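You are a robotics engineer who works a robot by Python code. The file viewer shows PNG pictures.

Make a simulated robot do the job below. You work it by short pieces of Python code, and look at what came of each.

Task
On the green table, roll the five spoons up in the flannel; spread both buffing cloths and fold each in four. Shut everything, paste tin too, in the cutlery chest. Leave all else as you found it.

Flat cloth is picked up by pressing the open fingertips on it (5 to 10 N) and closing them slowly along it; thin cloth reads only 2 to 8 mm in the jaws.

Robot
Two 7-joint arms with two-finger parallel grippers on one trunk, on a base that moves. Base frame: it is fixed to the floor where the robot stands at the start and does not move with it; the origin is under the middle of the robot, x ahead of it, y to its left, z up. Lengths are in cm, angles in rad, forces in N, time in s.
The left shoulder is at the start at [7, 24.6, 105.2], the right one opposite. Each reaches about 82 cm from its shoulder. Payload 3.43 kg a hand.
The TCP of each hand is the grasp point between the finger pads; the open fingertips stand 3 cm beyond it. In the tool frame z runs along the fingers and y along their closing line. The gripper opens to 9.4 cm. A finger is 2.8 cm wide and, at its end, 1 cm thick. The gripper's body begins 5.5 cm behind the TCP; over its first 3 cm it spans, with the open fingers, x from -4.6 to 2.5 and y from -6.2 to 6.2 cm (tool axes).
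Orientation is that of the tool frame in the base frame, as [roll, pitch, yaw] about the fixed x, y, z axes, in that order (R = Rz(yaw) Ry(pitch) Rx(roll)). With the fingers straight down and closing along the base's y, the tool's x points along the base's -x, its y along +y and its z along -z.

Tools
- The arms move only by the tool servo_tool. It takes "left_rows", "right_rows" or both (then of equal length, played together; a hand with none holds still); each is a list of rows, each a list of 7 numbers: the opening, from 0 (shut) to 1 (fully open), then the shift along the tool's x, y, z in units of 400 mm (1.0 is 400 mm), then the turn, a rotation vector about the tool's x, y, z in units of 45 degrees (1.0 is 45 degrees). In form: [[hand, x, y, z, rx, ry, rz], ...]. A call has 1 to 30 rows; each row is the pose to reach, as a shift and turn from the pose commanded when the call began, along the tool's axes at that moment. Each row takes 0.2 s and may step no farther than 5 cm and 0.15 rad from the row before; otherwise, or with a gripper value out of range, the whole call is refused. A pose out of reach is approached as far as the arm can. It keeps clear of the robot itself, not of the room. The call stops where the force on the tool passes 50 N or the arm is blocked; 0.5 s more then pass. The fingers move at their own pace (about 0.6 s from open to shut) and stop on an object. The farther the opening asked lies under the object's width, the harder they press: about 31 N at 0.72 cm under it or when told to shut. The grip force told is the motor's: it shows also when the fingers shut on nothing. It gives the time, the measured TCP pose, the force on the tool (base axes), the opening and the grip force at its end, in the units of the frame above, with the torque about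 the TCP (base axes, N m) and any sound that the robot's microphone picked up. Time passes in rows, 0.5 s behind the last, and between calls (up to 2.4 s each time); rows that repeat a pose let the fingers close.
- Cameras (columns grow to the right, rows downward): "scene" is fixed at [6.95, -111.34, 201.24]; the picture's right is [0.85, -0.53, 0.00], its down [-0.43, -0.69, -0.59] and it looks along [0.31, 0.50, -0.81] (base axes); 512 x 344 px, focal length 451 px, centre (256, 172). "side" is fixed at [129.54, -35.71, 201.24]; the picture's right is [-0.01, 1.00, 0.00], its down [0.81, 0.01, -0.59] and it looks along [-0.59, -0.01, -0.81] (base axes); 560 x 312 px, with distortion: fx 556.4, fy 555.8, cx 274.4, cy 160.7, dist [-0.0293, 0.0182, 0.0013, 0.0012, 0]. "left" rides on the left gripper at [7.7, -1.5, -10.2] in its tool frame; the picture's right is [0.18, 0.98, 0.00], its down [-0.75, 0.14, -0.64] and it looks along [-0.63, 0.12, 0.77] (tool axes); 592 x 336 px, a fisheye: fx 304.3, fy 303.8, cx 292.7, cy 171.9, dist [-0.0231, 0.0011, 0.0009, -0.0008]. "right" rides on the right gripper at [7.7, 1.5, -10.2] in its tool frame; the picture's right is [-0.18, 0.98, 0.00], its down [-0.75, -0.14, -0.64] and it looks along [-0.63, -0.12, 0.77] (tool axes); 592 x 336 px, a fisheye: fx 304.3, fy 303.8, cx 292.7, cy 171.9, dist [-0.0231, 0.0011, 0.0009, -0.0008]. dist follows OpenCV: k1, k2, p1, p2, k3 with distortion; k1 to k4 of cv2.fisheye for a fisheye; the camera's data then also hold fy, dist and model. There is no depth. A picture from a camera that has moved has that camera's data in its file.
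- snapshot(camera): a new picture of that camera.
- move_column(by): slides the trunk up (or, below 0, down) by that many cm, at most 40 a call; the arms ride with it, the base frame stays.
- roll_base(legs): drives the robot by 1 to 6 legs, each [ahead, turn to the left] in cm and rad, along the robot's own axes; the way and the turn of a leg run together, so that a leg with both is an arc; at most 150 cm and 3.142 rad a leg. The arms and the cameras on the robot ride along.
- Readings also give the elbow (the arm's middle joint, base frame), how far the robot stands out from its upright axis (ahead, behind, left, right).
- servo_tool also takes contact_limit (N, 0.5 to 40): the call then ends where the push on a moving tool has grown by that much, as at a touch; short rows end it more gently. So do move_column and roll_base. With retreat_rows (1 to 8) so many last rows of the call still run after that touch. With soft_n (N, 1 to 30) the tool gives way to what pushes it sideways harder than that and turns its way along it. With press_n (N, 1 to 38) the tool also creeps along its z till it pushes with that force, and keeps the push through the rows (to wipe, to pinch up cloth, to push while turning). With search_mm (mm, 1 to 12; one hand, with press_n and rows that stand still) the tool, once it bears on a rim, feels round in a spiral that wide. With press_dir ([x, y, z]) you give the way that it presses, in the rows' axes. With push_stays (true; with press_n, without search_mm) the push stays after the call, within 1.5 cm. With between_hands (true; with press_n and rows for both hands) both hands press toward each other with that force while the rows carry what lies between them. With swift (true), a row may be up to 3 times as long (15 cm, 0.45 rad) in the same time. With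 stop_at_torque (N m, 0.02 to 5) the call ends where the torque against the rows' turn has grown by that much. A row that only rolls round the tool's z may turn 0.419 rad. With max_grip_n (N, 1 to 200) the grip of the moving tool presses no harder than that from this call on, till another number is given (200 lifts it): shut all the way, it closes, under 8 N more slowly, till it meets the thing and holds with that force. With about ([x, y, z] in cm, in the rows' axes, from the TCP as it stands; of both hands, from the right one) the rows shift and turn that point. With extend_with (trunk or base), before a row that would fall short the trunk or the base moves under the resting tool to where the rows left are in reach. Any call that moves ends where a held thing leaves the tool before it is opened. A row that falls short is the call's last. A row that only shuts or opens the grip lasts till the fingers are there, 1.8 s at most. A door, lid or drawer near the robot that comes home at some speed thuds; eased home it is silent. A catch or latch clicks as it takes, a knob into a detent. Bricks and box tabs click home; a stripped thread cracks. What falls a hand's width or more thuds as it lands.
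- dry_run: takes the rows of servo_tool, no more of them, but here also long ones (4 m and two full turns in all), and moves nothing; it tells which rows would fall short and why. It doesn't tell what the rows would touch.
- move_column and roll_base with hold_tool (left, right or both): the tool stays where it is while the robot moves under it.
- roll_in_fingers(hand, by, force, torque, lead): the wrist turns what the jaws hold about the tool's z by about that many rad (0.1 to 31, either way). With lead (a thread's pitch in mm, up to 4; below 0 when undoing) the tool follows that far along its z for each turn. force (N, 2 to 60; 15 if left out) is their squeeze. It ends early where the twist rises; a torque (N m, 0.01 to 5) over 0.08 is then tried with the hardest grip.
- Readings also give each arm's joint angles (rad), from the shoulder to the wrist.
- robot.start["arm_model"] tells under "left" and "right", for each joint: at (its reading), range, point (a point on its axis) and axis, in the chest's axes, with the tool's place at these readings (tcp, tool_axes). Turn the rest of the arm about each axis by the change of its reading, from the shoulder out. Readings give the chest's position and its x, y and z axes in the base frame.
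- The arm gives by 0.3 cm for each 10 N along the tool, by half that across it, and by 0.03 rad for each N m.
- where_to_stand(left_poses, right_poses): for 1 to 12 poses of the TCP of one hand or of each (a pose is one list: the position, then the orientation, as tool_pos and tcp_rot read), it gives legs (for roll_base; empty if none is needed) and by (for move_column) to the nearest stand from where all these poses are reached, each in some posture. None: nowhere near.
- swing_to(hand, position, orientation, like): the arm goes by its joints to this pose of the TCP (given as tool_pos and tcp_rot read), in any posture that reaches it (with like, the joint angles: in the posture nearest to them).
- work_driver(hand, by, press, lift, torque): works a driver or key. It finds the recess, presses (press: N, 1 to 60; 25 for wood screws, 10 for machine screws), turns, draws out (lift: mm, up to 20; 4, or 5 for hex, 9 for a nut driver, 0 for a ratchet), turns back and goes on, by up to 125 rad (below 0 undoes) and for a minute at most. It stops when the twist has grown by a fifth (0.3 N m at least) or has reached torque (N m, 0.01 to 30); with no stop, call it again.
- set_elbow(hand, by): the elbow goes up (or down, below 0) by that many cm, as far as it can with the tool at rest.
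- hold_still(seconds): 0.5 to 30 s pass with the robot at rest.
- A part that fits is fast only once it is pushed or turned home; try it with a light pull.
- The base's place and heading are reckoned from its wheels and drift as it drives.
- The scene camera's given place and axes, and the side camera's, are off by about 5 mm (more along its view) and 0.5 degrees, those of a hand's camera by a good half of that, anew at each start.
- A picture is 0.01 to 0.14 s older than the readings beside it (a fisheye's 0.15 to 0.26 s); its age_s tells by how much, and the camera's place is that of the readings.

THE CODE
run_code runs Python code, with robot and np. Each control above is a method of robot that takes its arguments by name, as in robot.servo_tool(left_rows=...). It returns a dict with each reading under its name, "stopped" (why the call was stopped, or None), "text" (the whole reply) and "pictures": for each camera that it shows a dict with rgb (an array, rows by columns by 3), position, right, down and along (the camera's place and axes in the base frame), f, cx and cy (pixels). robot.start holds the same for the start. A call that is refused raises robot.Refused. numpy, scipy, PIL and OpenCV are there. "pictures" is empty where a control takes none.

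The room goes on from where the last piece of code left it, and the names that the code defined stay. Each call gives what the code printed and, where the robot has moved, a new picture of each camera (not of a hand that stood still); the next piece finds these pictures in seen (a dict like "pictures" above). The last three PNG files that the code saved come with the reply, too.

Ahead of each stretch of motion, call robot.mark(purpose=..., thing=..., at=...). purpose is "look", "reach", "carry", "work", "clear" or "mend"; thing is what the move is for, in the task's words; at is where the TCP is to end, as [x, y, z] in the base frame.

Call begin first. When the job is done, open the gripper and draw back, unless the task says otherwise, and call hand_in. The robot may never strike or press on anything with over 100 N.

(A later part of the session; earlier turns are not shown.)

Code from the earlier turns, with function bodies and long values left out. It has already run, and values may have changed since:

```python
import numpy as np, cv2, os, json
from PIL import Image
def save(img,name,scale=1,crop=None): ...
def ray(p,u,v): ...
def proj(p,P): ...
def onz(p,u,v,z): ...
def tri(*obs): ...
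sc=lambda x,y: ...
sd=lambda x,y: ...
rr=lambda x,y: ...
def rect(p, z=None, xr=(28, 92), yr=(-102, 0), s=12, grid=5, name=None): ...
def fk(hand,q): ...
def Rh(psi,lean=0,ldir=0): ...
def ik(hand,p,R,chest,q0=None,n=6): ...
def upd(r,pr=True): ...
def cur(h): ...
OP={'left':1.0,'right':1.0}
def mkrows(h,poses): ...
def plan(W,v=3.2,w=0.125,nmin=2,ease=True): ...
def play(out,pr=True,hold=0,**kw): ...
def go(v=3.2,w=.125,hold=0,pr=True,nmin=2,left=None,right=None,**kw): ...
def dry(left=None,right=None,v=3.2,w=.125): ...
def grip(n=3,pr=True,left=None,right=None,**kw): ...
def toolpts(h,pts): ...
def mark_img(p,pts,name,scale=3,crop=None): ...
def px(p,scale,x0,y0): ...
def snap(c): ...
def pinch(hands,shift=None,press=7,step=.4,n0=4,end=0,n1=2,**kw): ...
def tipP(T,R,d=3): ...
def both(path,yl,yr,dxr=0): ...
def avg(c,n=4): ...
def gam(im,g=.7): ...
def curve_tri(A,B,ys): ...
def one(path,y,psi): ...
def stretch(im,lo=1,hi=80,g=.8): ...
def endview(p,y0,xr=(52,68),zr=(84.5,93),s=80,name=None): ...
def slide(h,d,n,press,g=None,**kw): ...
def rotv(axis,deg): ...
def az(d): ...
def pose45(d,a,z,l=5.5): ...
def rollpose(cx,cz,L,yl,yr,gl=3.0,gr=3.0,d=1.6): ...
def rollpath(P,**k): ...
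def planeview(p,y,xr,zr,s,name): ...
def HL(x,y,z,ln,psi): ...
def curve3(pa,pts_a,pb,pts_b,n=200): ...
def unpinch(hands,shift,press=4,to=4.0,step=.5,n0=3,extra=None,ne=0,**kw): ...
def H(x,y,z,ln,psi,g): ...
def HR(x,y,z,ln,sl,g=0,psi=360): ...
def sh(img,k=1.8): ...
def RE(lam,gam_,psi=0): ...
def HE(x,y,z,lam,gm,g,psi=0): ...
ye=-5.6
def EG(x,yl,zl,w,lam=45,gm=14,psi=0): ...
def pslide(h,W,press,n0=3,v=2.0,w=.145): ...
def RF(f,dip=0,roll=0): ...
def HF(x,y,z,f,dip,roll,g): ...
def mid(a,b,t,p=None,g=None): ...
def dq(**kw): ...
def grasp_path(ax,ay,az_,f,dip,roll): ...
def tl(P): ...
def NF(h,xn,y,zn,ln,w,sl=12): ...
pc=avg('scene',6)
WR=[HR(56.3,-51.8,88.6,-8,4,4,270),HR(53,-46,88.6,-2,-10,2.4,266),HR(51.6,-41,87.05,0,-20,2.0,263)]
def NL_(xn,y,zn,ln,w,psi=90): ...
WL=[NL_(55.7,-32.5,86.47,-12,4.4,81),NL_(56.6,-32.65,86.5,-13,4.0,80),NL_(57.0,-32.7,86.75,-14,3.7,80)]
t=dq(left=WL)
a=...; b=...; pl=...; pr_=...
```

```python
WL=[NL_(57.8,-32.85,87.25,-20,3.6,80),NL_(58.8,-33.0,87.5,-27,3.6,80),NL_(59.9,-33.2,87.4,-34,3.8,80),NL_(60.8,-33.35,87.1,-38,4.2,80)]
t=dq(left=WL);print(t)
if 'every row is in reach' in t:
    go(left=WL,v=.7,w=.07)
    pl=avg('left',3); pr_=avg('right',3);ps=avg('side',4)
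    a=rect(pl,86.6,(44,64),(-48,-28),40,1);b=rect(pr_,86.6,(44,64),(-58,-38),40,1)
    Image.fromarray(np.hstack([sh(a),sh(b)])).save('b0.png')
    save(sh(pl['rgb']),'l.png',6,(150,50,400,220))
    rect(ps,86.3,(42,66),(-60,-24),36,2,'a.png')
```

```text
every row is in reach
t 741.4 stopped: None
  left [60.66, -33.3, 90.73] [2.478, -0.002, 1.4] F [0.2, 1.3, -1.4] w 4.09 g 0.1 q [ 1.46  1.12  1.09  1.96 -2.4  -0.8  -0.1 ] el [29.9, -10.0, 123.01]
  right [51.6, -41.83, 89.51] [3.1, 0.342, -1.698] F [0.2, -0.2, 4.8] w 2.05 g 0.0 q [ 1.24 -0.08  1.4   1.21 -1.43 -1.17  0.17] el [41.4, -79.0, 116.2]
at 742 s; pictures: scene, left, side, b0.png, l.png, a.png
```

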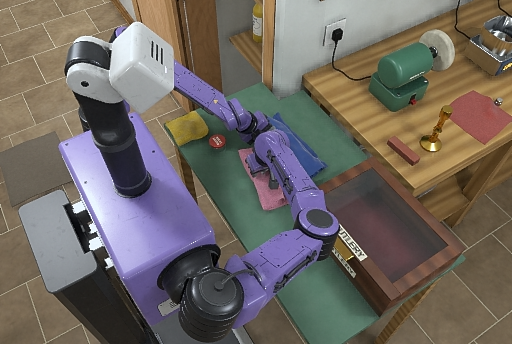

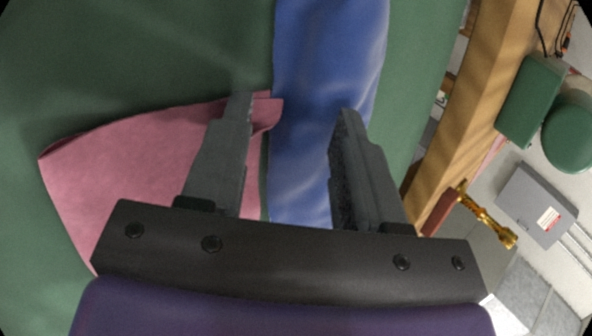

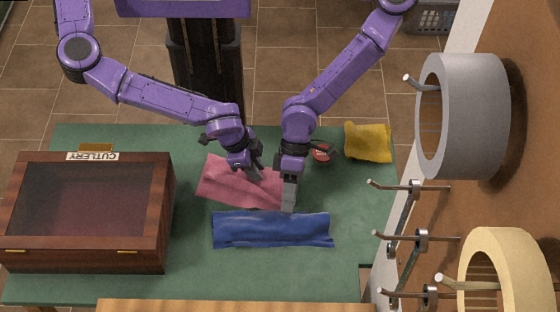

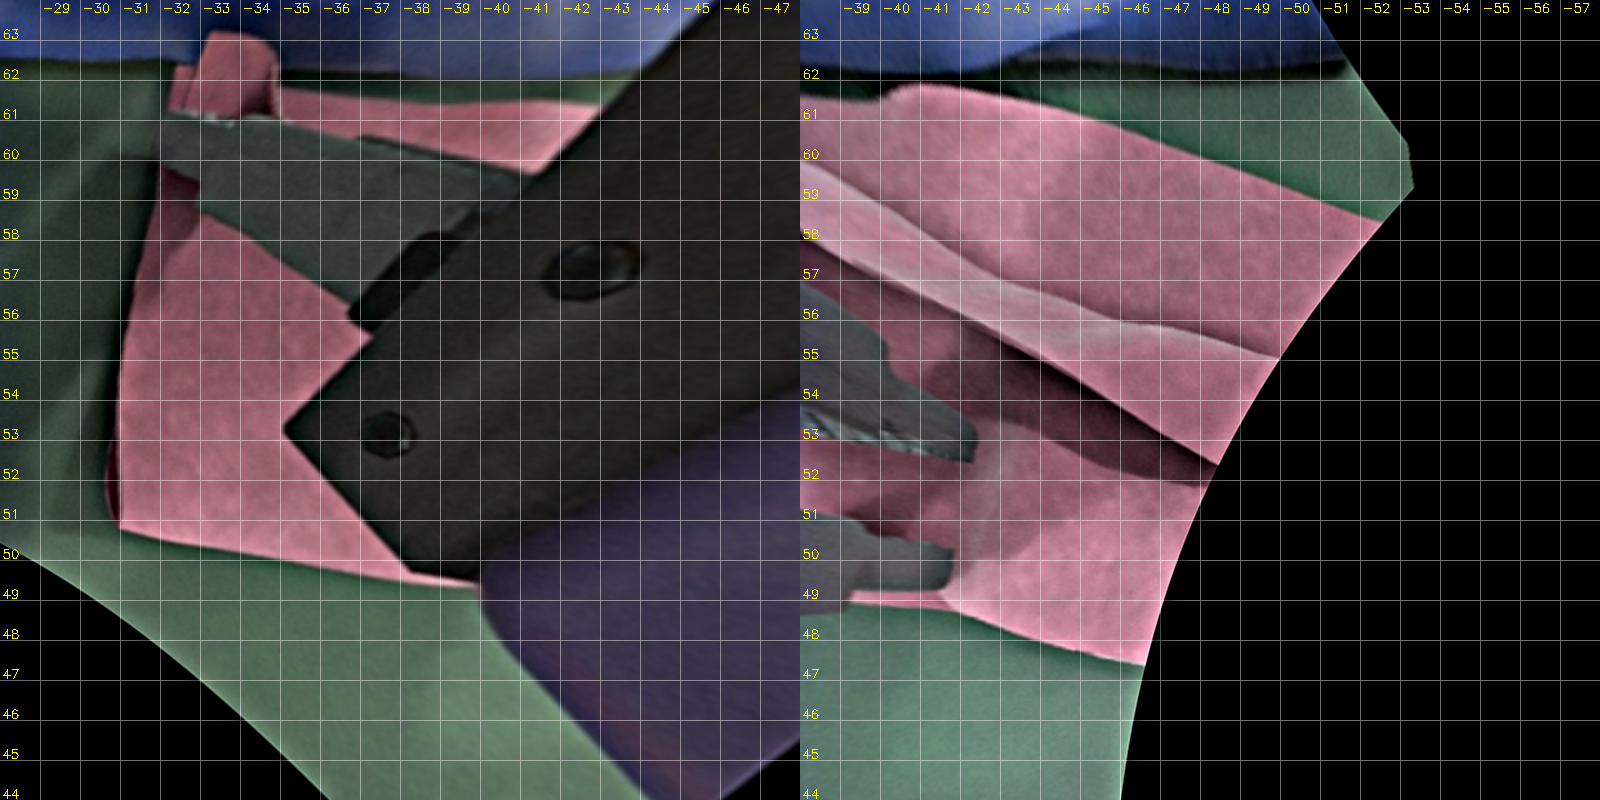

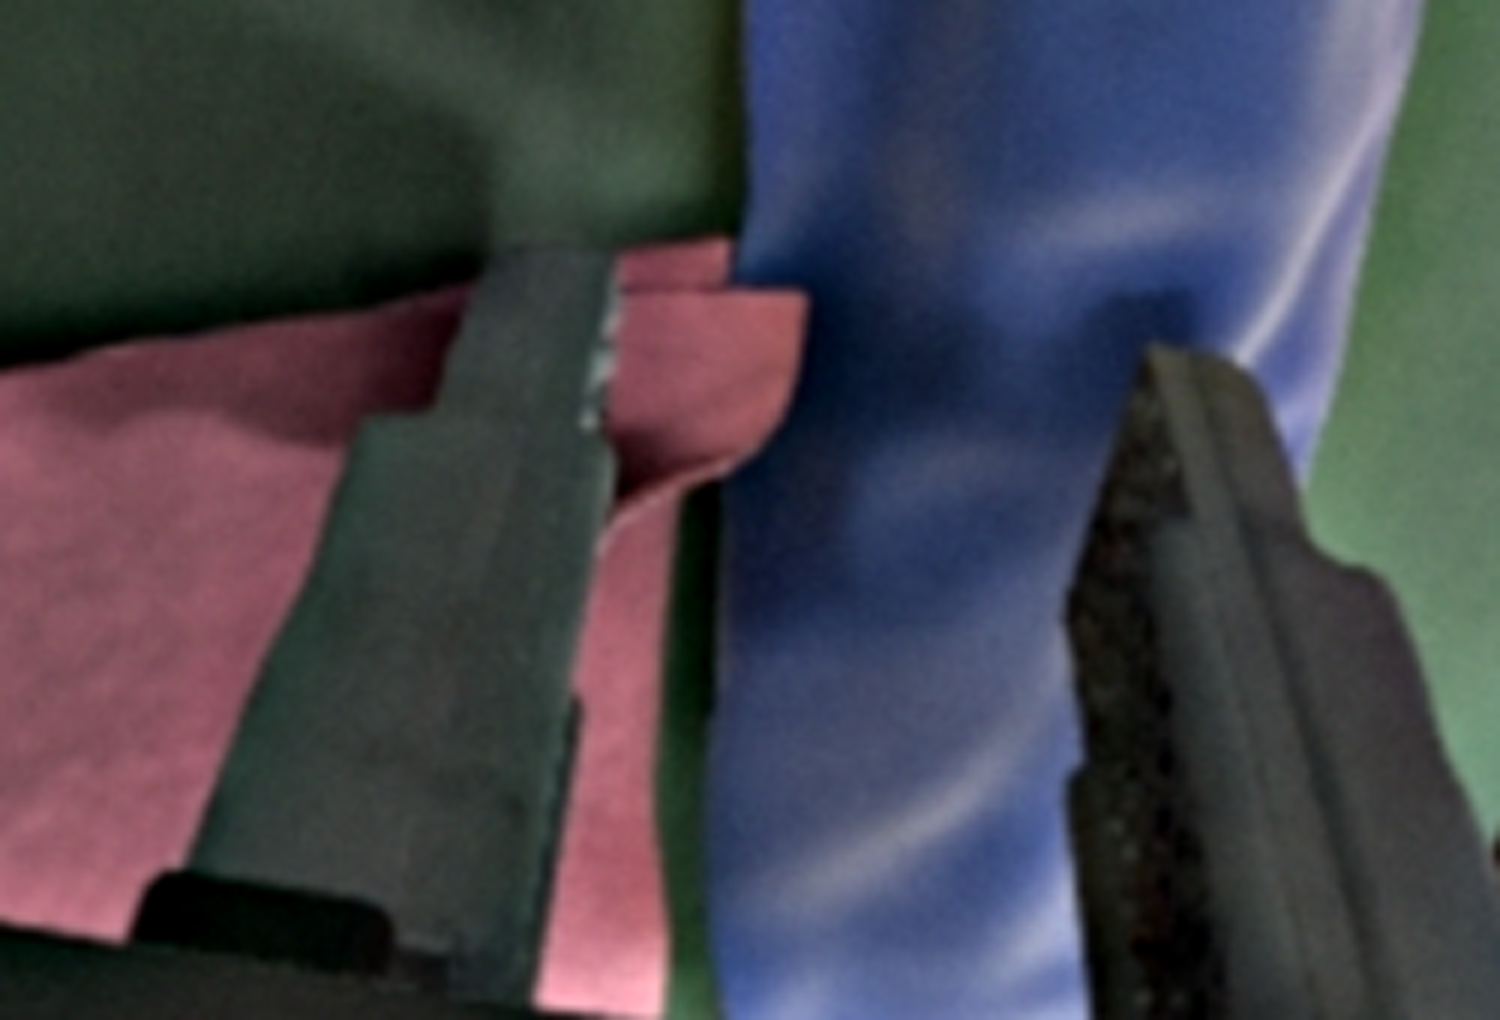

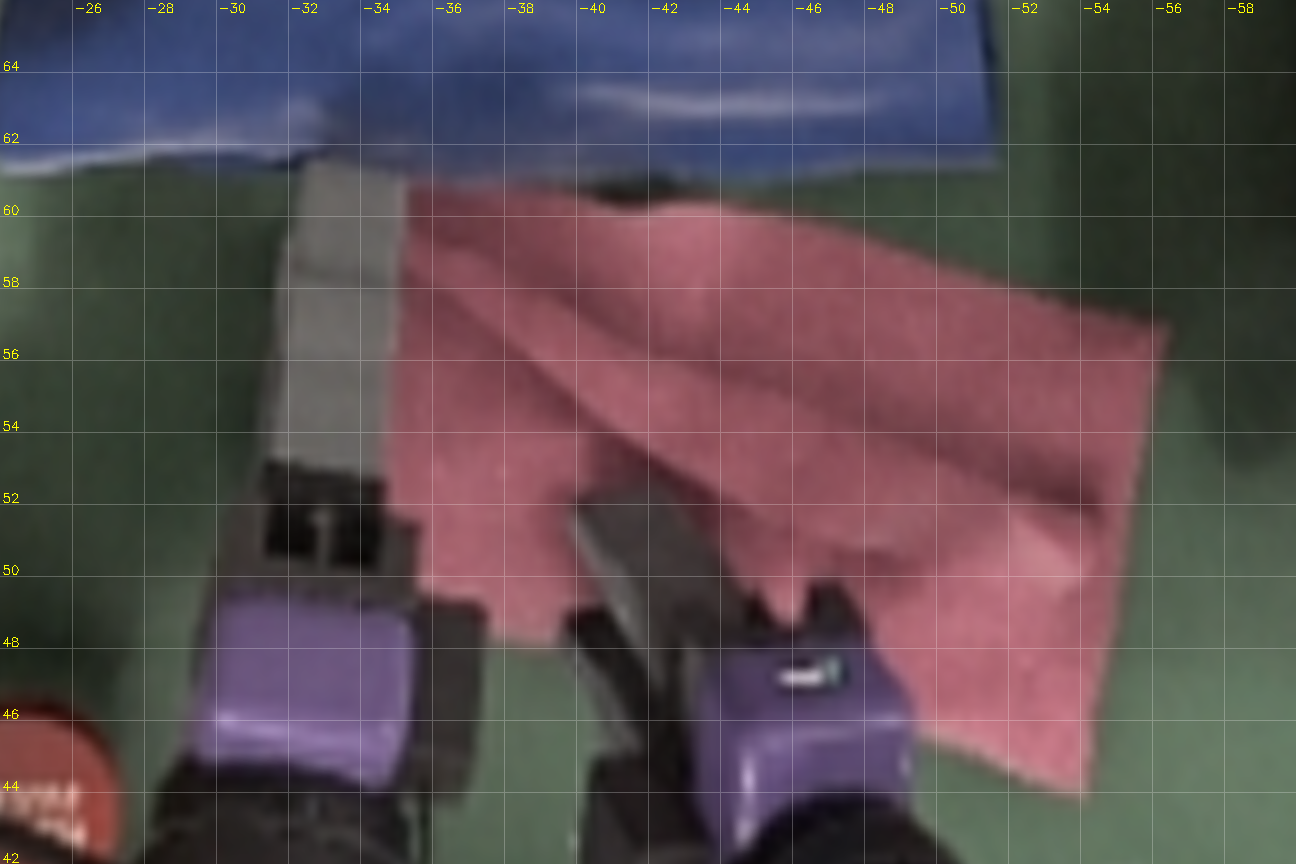

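```python
p,R=cur('left')
pd=[float(x) for x in R.T@np.array([0,0,-1.])]
r=upd(robot.servo_tool(left_rows=[[float(OP['left']),0,0,0,0,0,0]]*5,press_n=4,press_dir=pd,push_stays=True))
WR=[HR(51.9,-41.4,87.35,-3,-18,1.0,262),HR(55.2,-42.8,87.25,-10,-15,0,260),HR(59.1,-44.0,87.15,-16,-10,0,258),HR(57.9,-49,87.0,-20,0,0,258),HR(56.3,-54.5,87.0,-20,6,0,258),HR(55.7,-57.3,87.15,-22,10,0,258)]
for P,R,_ in WR[-3:]: print((P+R@np.array([10.2,1.5,-8])).round(1),(P+R@np.array([10.2,-.5,-8])).round(1),(P+R@np.array([2.5,-6.2,-5.5])).round(1))
t=dq(right=WR);print(t)
if 'every row is in reach' in t:
    go(right=WR,v=1.3)
    pl=avg('left',3); pr_=avg('right',3);ps=avg('side',4)
    a=rect(pl,86.6,(44,64),(-48,-28),40,1);b=rect(pr_,86.6,(44,64),(-60,-40),40,1)
    Image.fromarray(np.hstack([sh(a),sh(b)])).save('b0.png')
    rect(ps,86.3,(42,66),(-60,-24),36,2,'a.png')
```

```text
t 742.8 stopped: None
  left [60.56, -33.32, 90.43] [2.477, -0.002, 1.4] F [0.4, 1.8, 5.5] w 4.05 g 0.1 q [ 1.45  1.12  1.09  1.95 -2.42 -0.79 -0.09] el [29.9, -10.0, 122.8]
  right [51.59, -41.83, 89.51] [3.101, 0.344, -1.698] F [0.3, -0.9, 6.1] w 2.05 g 0.1 q [ 1.24 -0.08  1.4   1.2  -1.43 -1.16  0.17] el [41.4, -78.9, 116.2]
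[ 50.8 -58.7  96.1] [ 52.6 -59.1  96.8] [ 60.2 -52.7  96.9]
[ 48.8 -63.   97. ] [ 50.7 -63.4  97.7] [ 58.5 -57.3  97.2]
[ 47.7 -64.9  97.4] [ 49.5 -65.3  98.2] [ 57.5 -59.5  97.6]
every row is in reach
t 746.9 stopped: None
  left [60.57, -33.32, 90.44] [2.477, -0.002, 1.4] F [0.2, 1.7, 4.1] w 4.05 g 0.1 q [ 1.45  1.12  1.09  1.95 -2.41 -0.79 -0.09] el [29.9, -10.0, 122.8]
  right [54.56, -56.73, 89.61] [-2.73, -0.075, -1.829] F [1.0, 0.7, 0.8] w 0.0 g 24.3 q [ 1.49  0.05  1.11  1.55 -1.6  -1.54  0.8 ] el [43.3, -83.1, 122.2]
at 747 s; pictures: scene, right, side, b0.png, a.png
```

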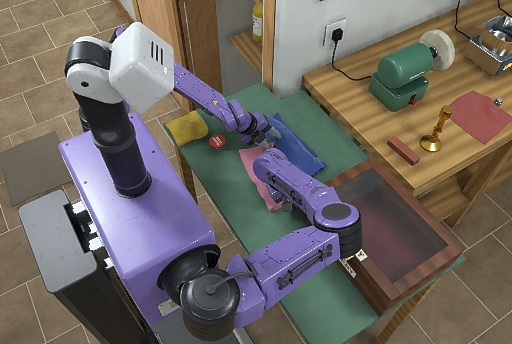

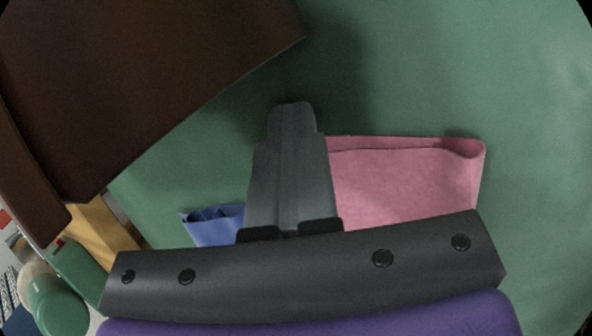

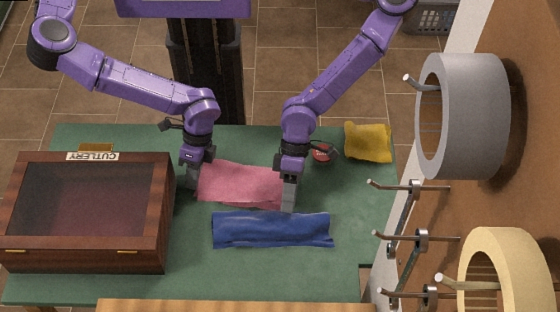

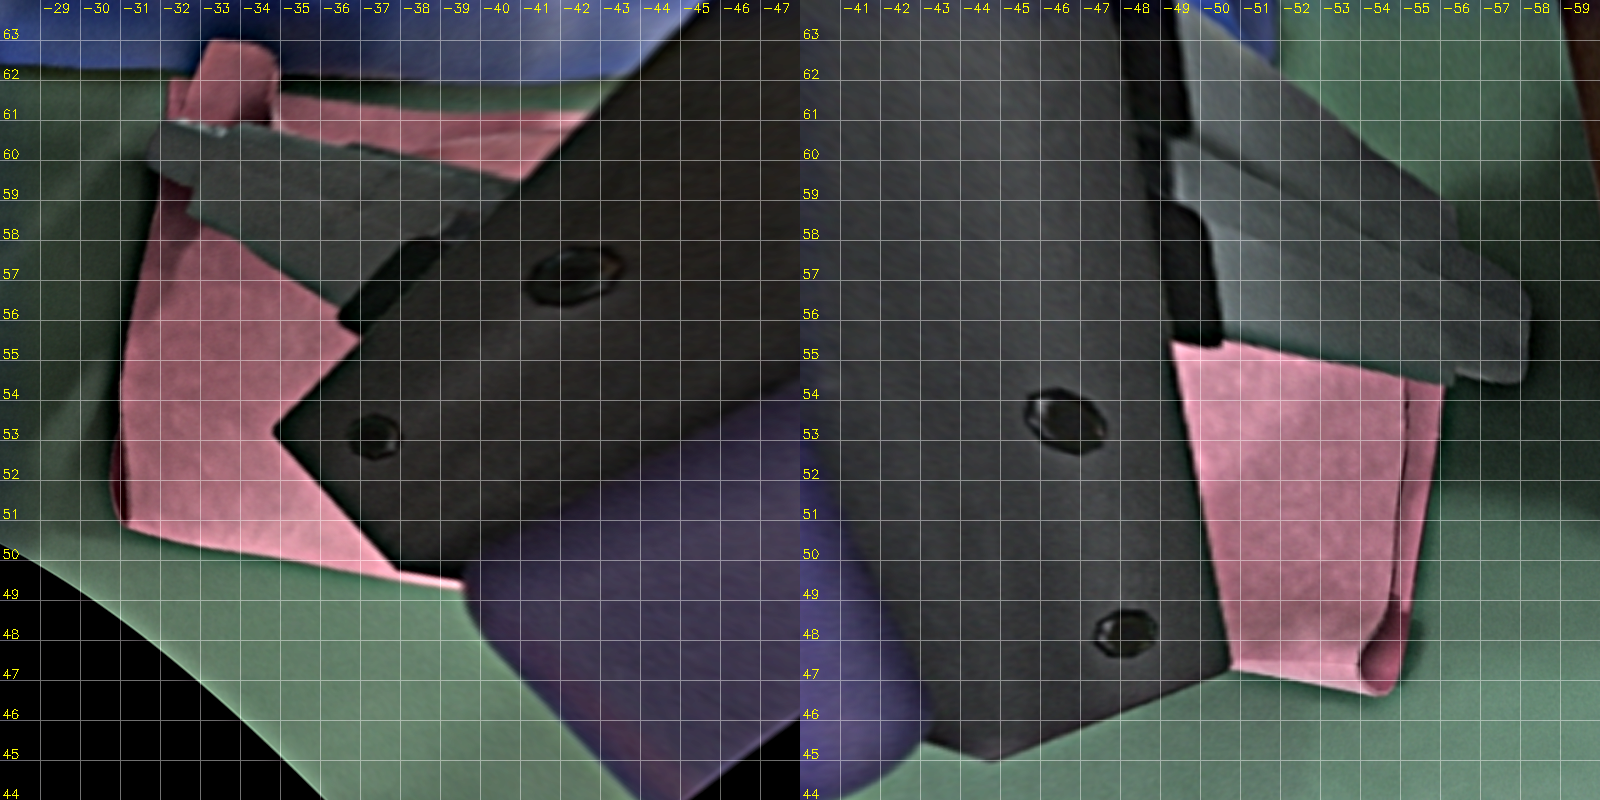

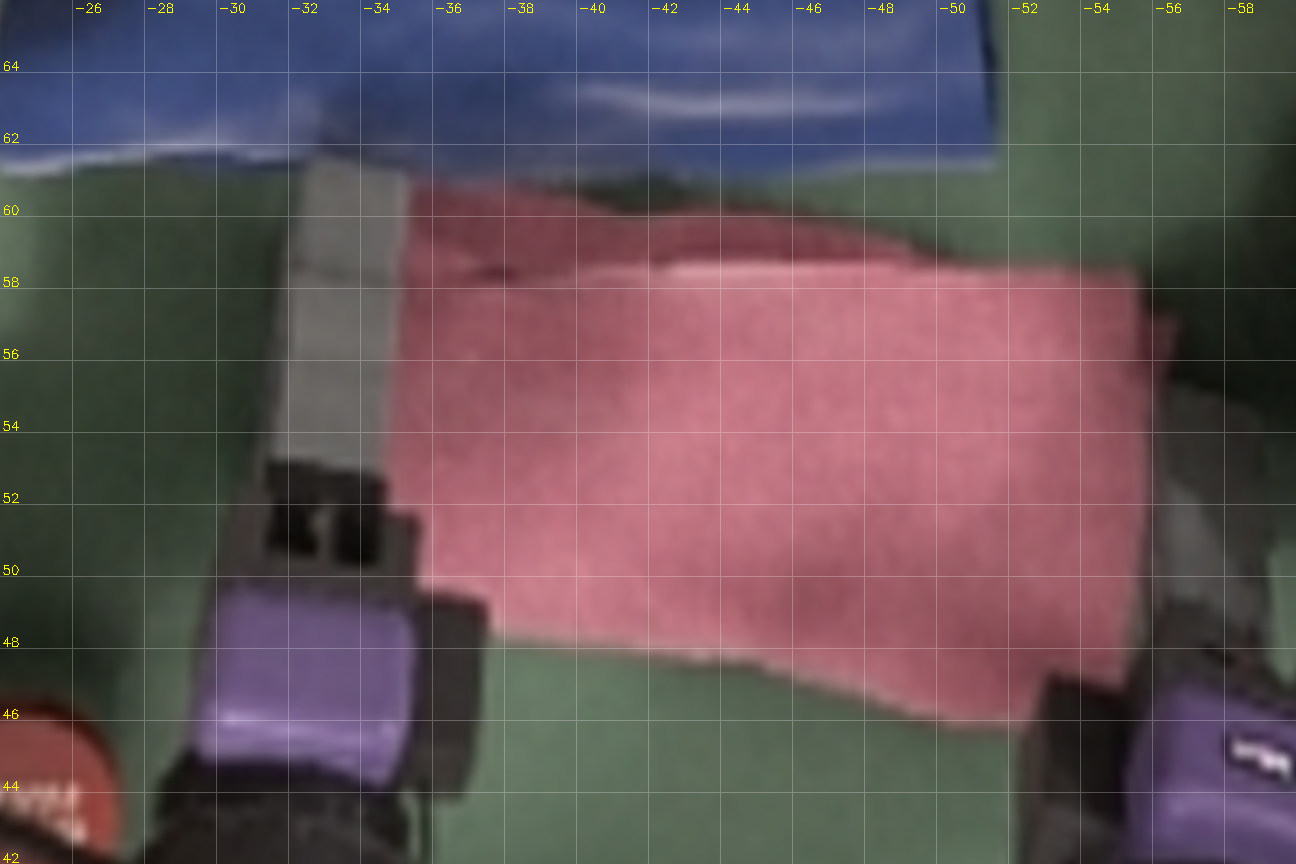

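```python
robot.mark(purpose='work',thing='pink buffing cloth',at=[56,-35.3,91])
WL=[NL_(60.5,-33.5,87.6,-38,4.1,80),NL_(58.6,-36.5,88.3,-36,4.1,81),NL_(58.4,-39.3,87.5,-36,4.1,82),NL_(60.6,-39.6,86.95,-38,4.1,82),NL_(59.8,-38.8,88.6,-30,4.6,82),H(55.9,-35.2,88.6,0,82,6.0)]
WR=[HR(55.2,-57.2,89,-22,10,0,258),HR(53,-57.5,92,-20,8,0,260),HR(50,-59,95,-17,6,0,263),HR(47,-61.5,97.5,-14,4,0,266),HR(45,-64,99,-12,2,0,268),HR(43.5,-67,100,-10,0,0,270)]
t=dq(left=WL,right=WR);print(t)
if 'every row is in reach' in t:
    go(left=WL,right=WR,v=2.2)
    pl=avg('left',3);ps=avg('side',4);pc=avg('scene',5)
    a=rect(pl,86.5,(42,66),(-50,-26),36,2);b=rect(pc,86.5,(42,66),(-60,-26),36,2)
    Image.fromarray(np.hstack([sh(a),sh(b)])).save('b0.png')
    rect(ps,86.3,(42,66),(-60,-24),36,2,'a.png')
```

```text
every row is in reach
t 750.5 stopped: None
  left [55.94, -35.2, 91.41] [-3.14, 0.005, 1.428] F [0.0, 0.0, 0.2] w 5.89 g 0.0 q [ 1.63  0.9   1.05  1.78 -1.27 -1.29 -0.46] el [35.1, -13.8, 125.8]
  right [42.99, -66.98, 102.95] [-2.97, 0.002, -1.576] F [0.5, 0.8, -0.1] w 0.0 g 23.9 q [ 1.76  0.65  1.26  2.31 -1.29 -1.6   0.58] el [38.7, -99.6, 129.8]
at 751 s; pictures: scene, right, left, side, a.png
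```

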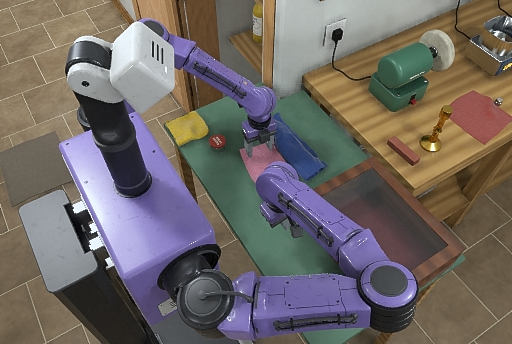

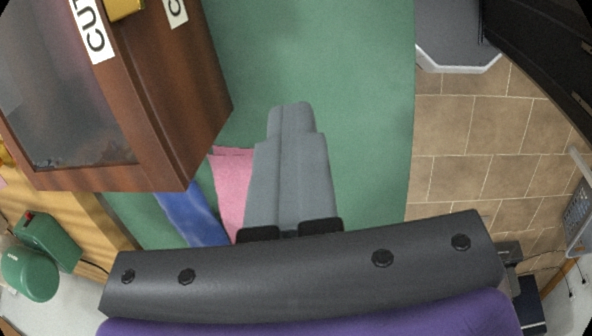

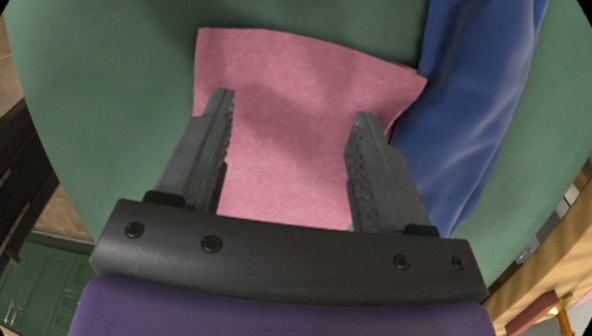

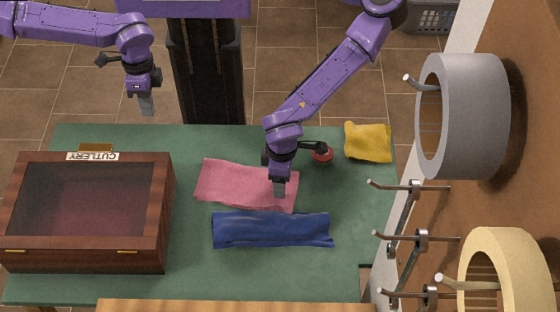

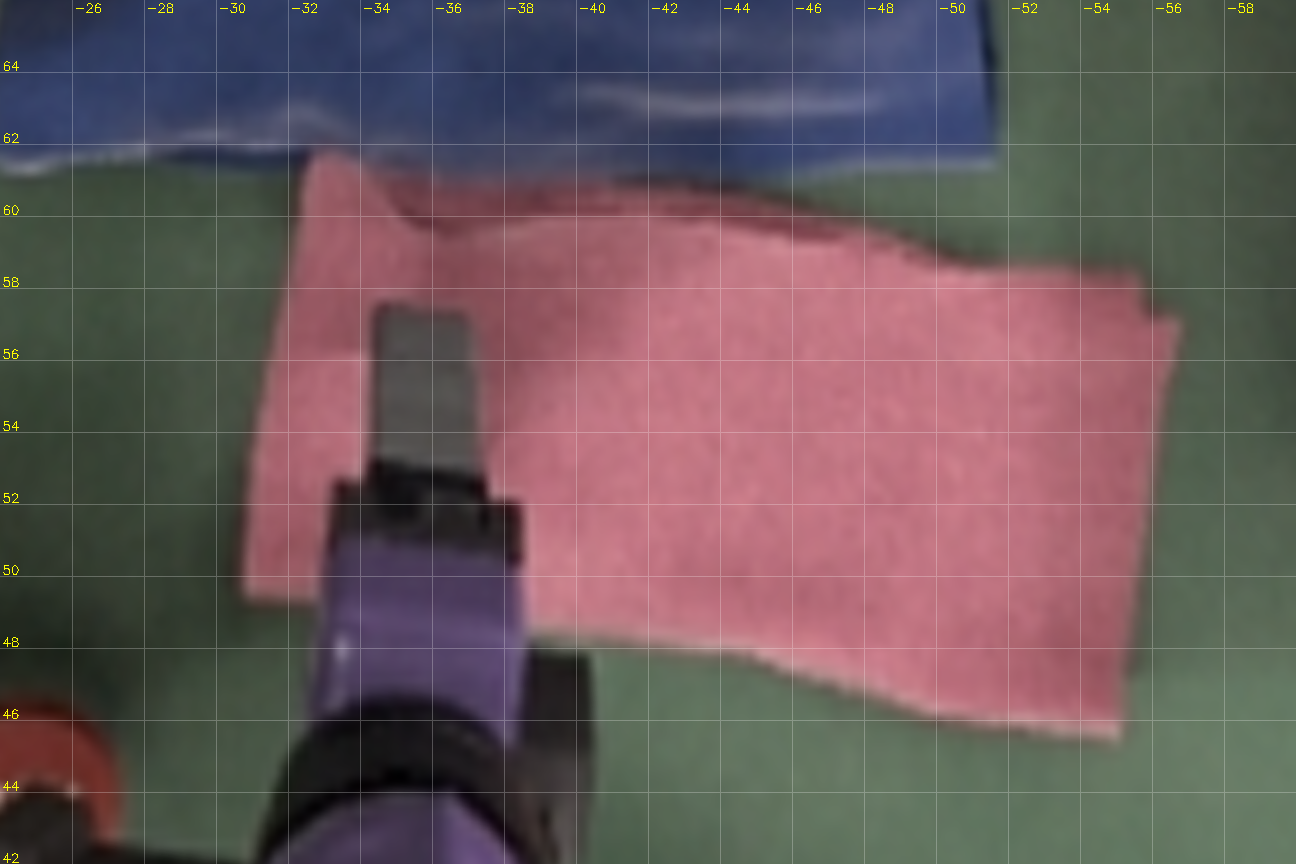

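```python
robot.mark(purpose='work',thing='pink buffing cloth',at=[55.7,-5.5,89.3])
go(left=[H(55.9,-35.2,86.6,0,82,5.9)],v=1.5,pr=False)
z=cur('left')[0][2]-3
W=[H(55.7,-32,z,0,90,5.9),H(55.8,-25,z,0,94,5.9),H(55.8,-15,z,0,93,5.9),H(55.8,-5.5,z,0,91,5.9)]
t=dq(left=W);print(t)
if 'every row is in reach' in t:
    pslide('left',W,3,v=1.8)
    pl=avg('left',3);ps=avg('side',4);pc=avg('scene',5)
    a=rect(pl,86.5,(42,68),(-22,4),30,2);b=rect(ps,86.4,(42,68),(-32,4),30,2)
    Image.fromarray(np.hstack([sh(a),sh(b)])).save('b0.png')
    save(sh(pc['rgb']),'c.png',9,(160,70,300,180))
```

```text
every row is in reach
21 rows
t 756.5 stopped: None
  left [55.65, -5.51, 89.2] [-3.135, 0.002, 1.594] F [-0.3, -0.9, 2.5] w 5.89 g 0.0 q [ 1.63  1.25  0.95  1.3  -1.04 -1.22 -1.21] el [26.8, -8.2, 124.8]
  right [43.0, -67.0, 102.96] [-2.97, 0.002, -1.576] F [0.9, 0.5, 0.1] w 0.0 g 24.4 q [ 1.76  0.65  1.26  2.31 -1.28 -1.6   0.58] el [38.7, -99.6, 129.7]
at 757 s; pictures: scene, left, side, b0.png, c.png
```

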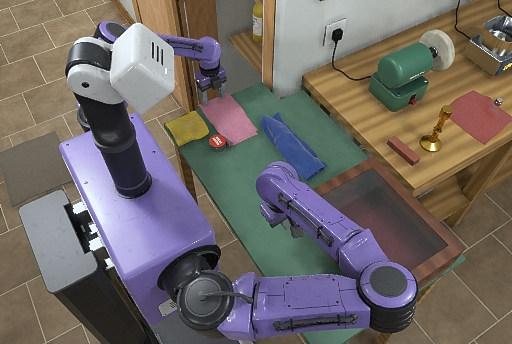

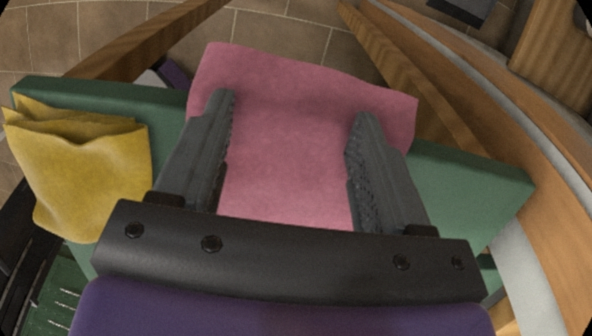

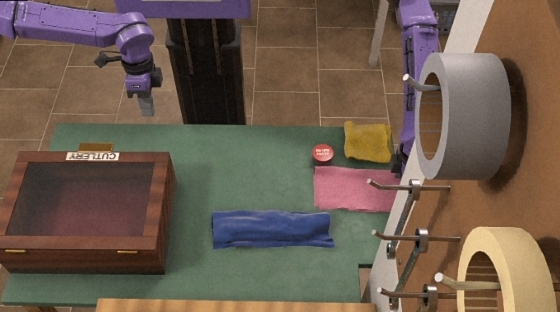

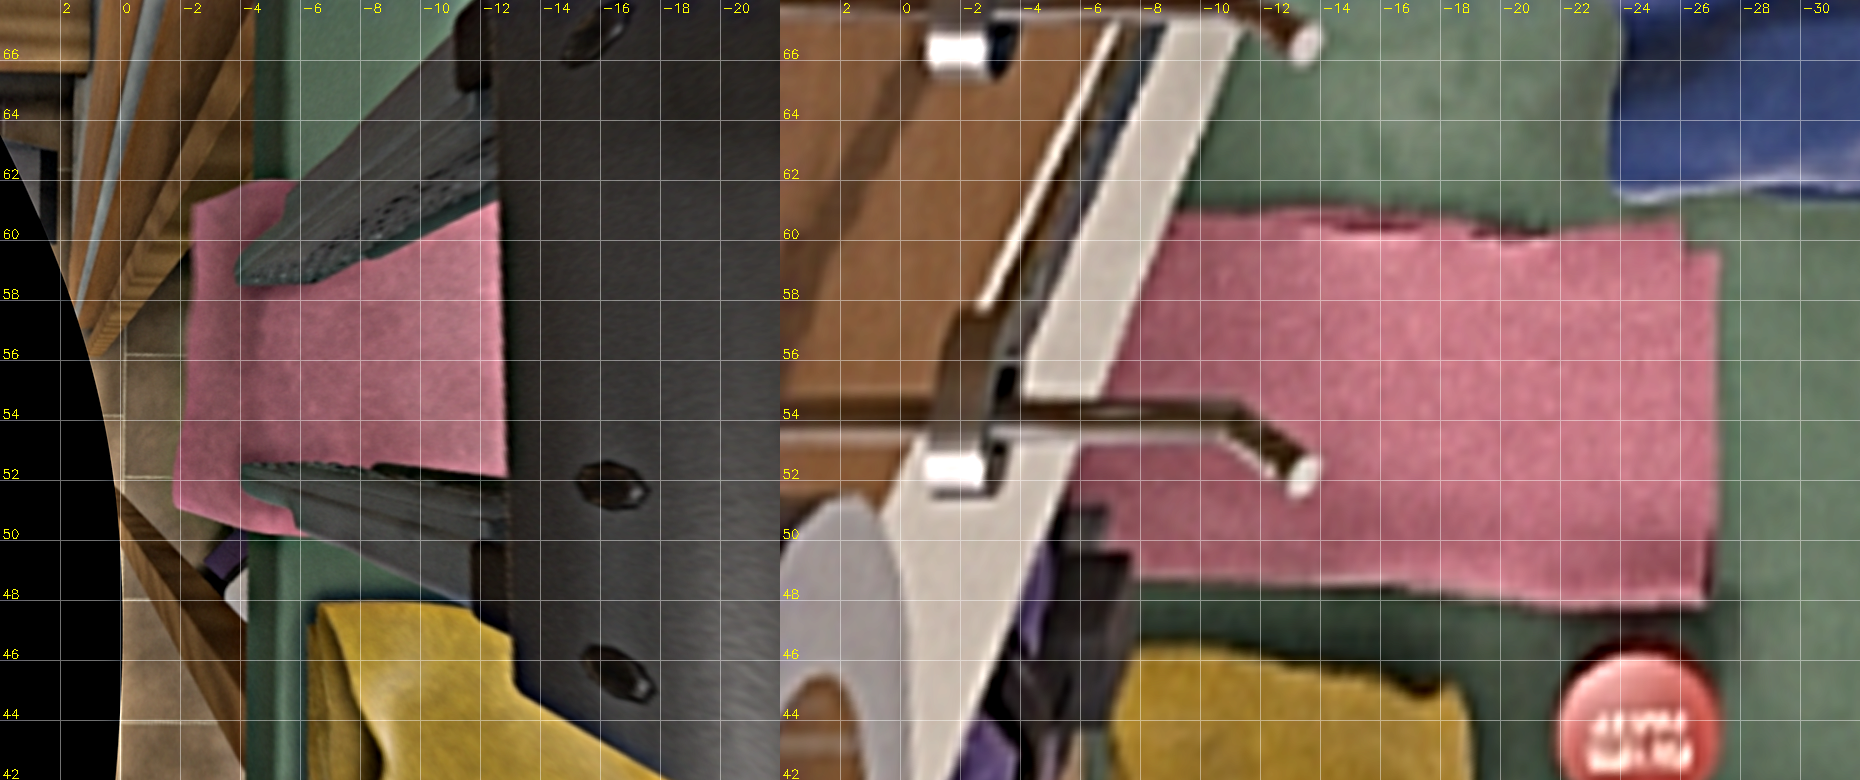

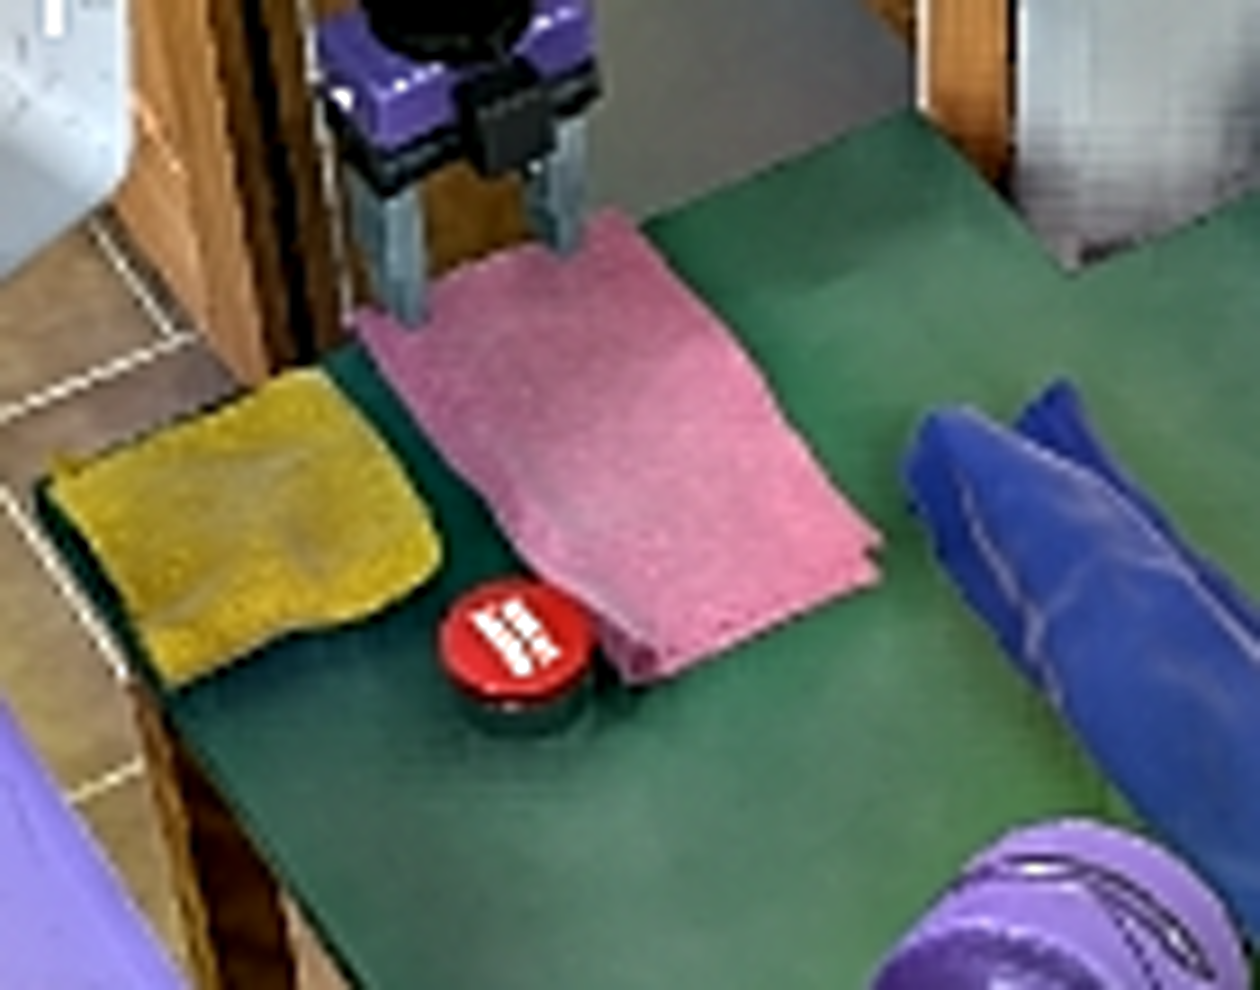

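```python
robot.mark(purpose='reach',thing='pink buffing cloth',at=[55.8,-1,87])
W=[H(55.65,-5.3,88.3,0,88,5.9),HE(55.5,-3.8,91,16,5,6,55),HE(55.8,-2.8,90,36,12,7,12),HE(55.8,-2.0,87.5,42,8,8)]
W2=[EG(55.8,-.9,81.8,9.3,42,8),EG(55.8,-3,81.5,9.3,42,8),EG(55.8,ye+.8,81.6,9.3,42,8),EG(55.8,ye+.8,84.2,6.5,42,8),EG(55.8,ye+.75,86.4,3.5,42,8)]
print(dq(left=W+W2))
for P,R,w in W+W2:
    T=P+3*R[:,2];a=T+R[:,1]*w/2;b=T-R[:,1]*w/2;print(P.round(1),a.round(1),b.round(1))
```

```text
left hand would fall short: row 14, 15, 16, 17, 18, 19 (row 14: joint 3, 7 at its end (1 is at the shoulder); short by 1.1 cm and 0.087 rad; another posture of the arm reaches the last pose; with extend_with the robot looks for a place from which the rows are in reach)
[55.6 -5.3 91.3] [58.6 -5.4 88.3] [52.7 -5.2 88.3]
[55.2 -3.  93.9] [57.9 -5.4 91.7] [53.1 -2.2 90.3]
[55.2 -1.1 92.4] [56.5 -5.5 92.1] [55.1 -0.1 87.9]
[55.4 -0.  89.7] [55.8 -5.  90.2] [55.8  1.  84.8]
[55.4 -2.4 87.1] [55.8 -7.8 88. ] [55.8 -0.9 81.8]
[55.4 -4.5 86.8] [55.8 -9.9 87.7] [55.8 -3.  81.5]
[55.4 -6.3 86.9] [ 55.8 -11.7  87.8] [55.8 -4.8 81.6]
[55.4 -5.2 88.6] [55.8 -9.6 88.5] [55.8 -4.8 84.2]
[55.4 -4.2 89.8] [55.8 -7.5 88.7] [55.8 -4.8 86.4]
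at 757 s; pictures: scene, side
```

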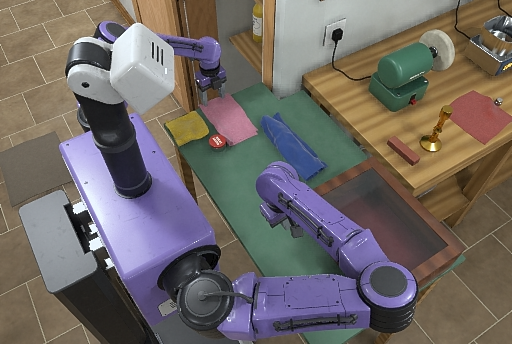

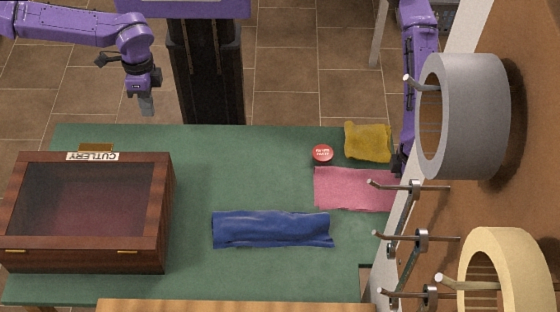

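```python
def seq(psi,gm,x=55.8):
    m=(lambda a:a) if psi==0 else (lambda a:180-a)
    W=[H(55.65,-5.3,88.3,0,m(88),5.9),HE(55.5,-3.8,91,16,gm*.6,6,m(55)),HE(x,-2.8,90,36,gm,7,m(12)),HE(x,-2.0,87.5,42,gm,8,psi)]
    W2=[EG(x,-.9,81.8,9.3,42,gm,psi),EG(x,-3,81.5,9.3,42,gm,psi),EG(x,ye+.8,81.6,9.3,42,gm,psi),EG(x,ye+.8,84.2,6.5,42,gm,psi),EG(x,ye+.75,86.4,3.5,42,gm,psi)]
    W3=[HE(x,-6.2,90.5,30,gm*.9,0,psi),HE(x-.2,-10,94.3,12,gm*.6,0,psi),HE(x-.4,-14.5,94.8,-6,gm*.4,0,psi),HE(x-.6,-19,92.2,-22,0,0,psi),HE(x-.7,-23,87.7,-36,0,0,psi)]
    return W,W2,W3
for psi,gm in((180,0),(180,8),(0,0),(0,14),(0,20)):
    W,W2,W3=seq(psi,gm);print(psi,gm,dq(left=W+W2+W3)[:260])
```

```text
180 0 left hand would fall short: row 14, 15, 16, 17, 18 (row 14: the arm is stretched; short by 1.1 cm and 0.157 rad; another posture of the arm reaches the last pose; with extend_with the robot looks for a place from which the rows are in reach)
180 8 left hand would fall short: row 15, 16 (row 15: the arm is stretched; short by 1.0 cm and 0.07 rad; another posture of the arm reaches the last pose; with extend_with the robot looks for a place from which the rows are in reach)
0 0 left hand would fall short: row 14, 15, 16, 17, 18 (row 14: joint 7 at its end (1 is at the shoulder); short by 1.0 cm and 0.122 rad; another posture of the arm reaches the last pose; with extend_with the robot looks for a place from which the rows are in reac
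0 14 left hand would fall short: row 14, 15, 16, 17, 18, 19, 20 (row 14: joint 3, 7 at its end (1 is at the shoulder); short by 2.0 cm and 0.122 rad; another posture of the arm reaches the last pose; with extend_with the robot looks for a place from which the rows 
0 20 left hand would fall short: row 13, 14, 15, 16, 17, 18, 19, 20 (row 13: joint 3, 7 at its end (1 is at the shoulder); short by 1.0 cm and 0.122 rad; another posture of the arm reaches the last pose; with extend_with the robot looks for a place from which the r
at 757 s; pictures: scene, side
```

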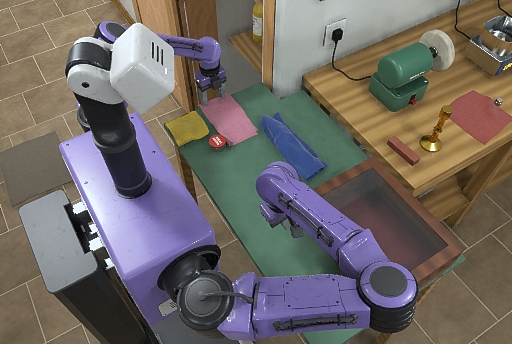

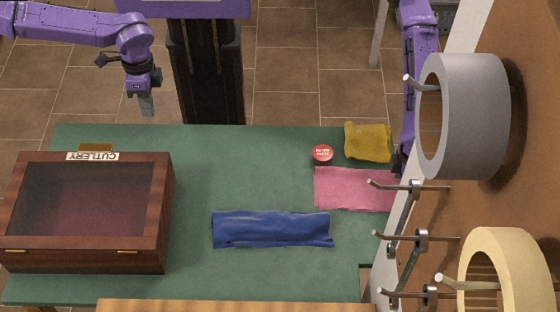

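```python
for psi,gm in((180,12),(180,15)):
    W,W2,W3=seq(psi,gm);print(psi,gm,dq(left=W+W2+W3)[:260])
    for P,R,w in W+W2+W3:
        print(P.round(1),'cam',(P+R@np.array([10.2,-1.5,-8])).round(1),'body',(P+R@np.array([2.5,6.2,-5.5])).round(1),(P+R@np.array([2.5,-6.2,-5.5])).round(1))
```

```text
180 12 left hand would fall short: row 15, 16 (row 15: the arm is stretched; short by 0.8 cm and 0.052 rad; another posture of the arm reaches the last pose; with extend_with the robot looks for a place from which the rows are in reach)
[55.6 -5.3 91.3] cam [53.8  4.8 99.3] body [61.8 -2.6 96.8] [49.4 -3.  96.8]
[55.1 -3.  93.9] cam [47.1  6.2 98.6] body [58.1  4.  98. ] [48.  -3.2 98.7]
[55.2 -1.1 92.4] cam [43.4  2.8 96.6] body [52.9  7.3 92.7] [50.4 -2.9 99.4]
[55.2 -0.  89.7] cam [43.5  2.7 94.9] body [51.6  7.8 89.1] [51.6 -1.4 97.4]
[55.2 -2.4 87.1] cam [43.5  0.3 92.3] body [51.6  5.5 86.6] [51.6 -3.7 94.9]
[55.2 -4.5 86.8] cam [43.5 -1.8 92. ] body [51.6  3.4 86.3] [51.6 -5.8 94.6]
[55.2 -6.3 86.9] cam [43.5 -3.6 92.1] body [51.6  1.6 86.4] [51.6 -7.6 94.7]
[55.2 -5.3 88.6] cam [43.5 -2.5 93.8] body [51.6  2.6 88. ] [51.6 -6.6 96.3]
[55.2 -4.2 89.8] cam [43.5 -1.5 95. ] body [51.6  3.7 89.2] [51.6 -5.5 97.5]
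[55.2 -4.7 93.1] cam [43.7 -3.1 99. ] body [51.8  3.1 94.2] [ 51.8  -7.6 100.4]
[55.2 -9.4 97.2] cam [ 44.1  -9.5 104. ] body [ 52.1  -2.2 101. ] [ 52.1 -14.4 103.5]
[ 55.1 -14.8  97.8] cam [ 44.3 -17.  104.7] body [ 52.2  -9.2 103.7] [ 52.2 -21.5 102.4]
[ 55.2 -20.1  95. ] cam [ 45.  -24.5 101.8] body [ 52.7 -16.4 102.4] [ 52.7 -27.9  97.8]
[ 55.1 -24.8  90.1] cam [ 44.9 -30.7  95.7] body [ 52.6 -23.   98.2] [ 52.6 -33.   90.9]
180 15 every row is in reach
[55.6 -5.3 91.3] cam [53.8  4.8 99.3] body [61.8 -2.6 96.8] [49.4 -3.  96.8]
[55.  -3.  93.8] cam [46.8  6.1 98.3] body [57.8  4.1 98.1] [47.7 -3.2 98.5]
[55.  -1.1 92.3] cam [43.   2.4 96.1] body [52.5  7.2 92.5] [50.  -3.  99.1]
[55.  -0.1 89.7] cam [43.1  2.2 94.4] body [51.2  7.7 89. ] [51.2 -1.5 97.3]
[55.  -2.4 87.1] cam [43.1 -0.1 91.8] body [51.2  5.3 86.4] [51.2 -3.9 94.7]
[55.  -4.5 86.8] cam [43.1 -2.2 91.5] body [51.2  3.2 86.1] [51.2 -6.  94.4]
[55.  -6.3 86.9] cam [43.1 -4.  91.6] body [51.2  1.4 86.2] [51.2 -7.8 94.5]
[55.  -5.3 88.5] cam [43.1 -3.  93.3] body [51.2  2.5 87.8] [51.2 -6.8 96.1]
[55.  -4.2 89.7] cam [43.1 -1.9 94.5] body [51.2  3.5 89. ] [51.2 -5.7 97.3]
[55.1 -4.7 93. ] cam [43.3 -3.3 98.5] body [51.4  3.  94.1] [ 51.4  -7.7 100.3]
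[55.1 -9.4 97.2] cam [ 43.8  -9.5 103.7] body [ 51.8  -2.3 100.8] [ 51.8 -14.4 103.4]
[ 55.1 -14.8  97.8] cam [ 44.1 -17.  104.5] body [ 52.   -9.2 103.6] [ 52.  -21.5 102.3]
[ 55.2 -20.1  95. ] cam [ 45.  -24.5 101.8] body [ 52.7 -16.4 102.4] [ 52.7 -27.9  97.8]
[ 55.1 -24.8  90.1] cam [ 44.9 -30.7  95.7] body [ 52.6 -23.   98.2] [ 52.6 -33.   90.9]
at 757 s; pictures: scene, side
```

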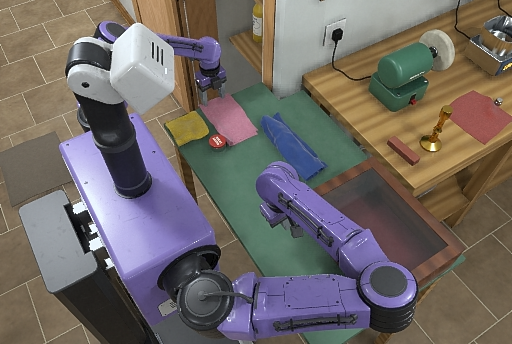

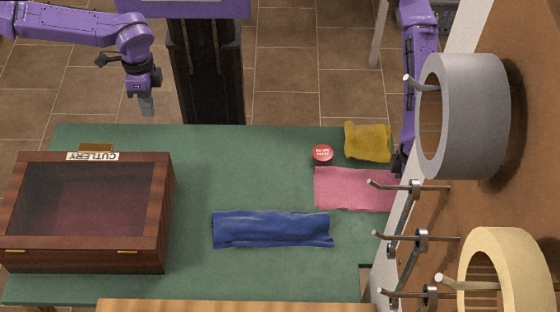

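```python
W,W2,W3=seq(180,15,55.9)
W3=[HE(55.9,-6.2,90.5,30,15,0,180),HE(55.7,-10,94.3,12,15,0,180),HE(55.5,-14.5,94.8,-6,14,0,180),HE(55.3,-19,92.2,-22,13,0,180),HE(55.1,-23,87.8,-34,13,0,180)]
t=dq(left=W+W2+W3);print(t)
if 'every row is in reach' in t:
    go(left=W+W2[:1],v=2.6)
    pl=avg('left',3);pc=avg('scene',5)
    save(sh(pl['rgb']),'l.png',3)
    save(sh(pc['rgb']),'c.png',9,(150,50,290,160))
```

```text
every row is in reach
t 760.6 stopped: None
  left [55.05, -0.26, 89.58] [-2.405, 0.215, -2.981] F [0.3, -0.4, -0.4] w 8.19 g 0.1 q [ 1.04  0.91  1.06  0.13  0.61 -1.92 -0.33] el [31.5, -13.6, 114.8]
  right [43.01, -66.97, 102.95] [-2.97, 0.002, -1.576] F [0.9, 0.5, 0.7] w 0.0 g 24.0 q [ 1.76  0.65  1.26  2.31 -1.29 -1.6   0.58] el [38.8, -99.6, 129.8]
at 761 s; pictures: scene, left, side, l.png, c.png
```

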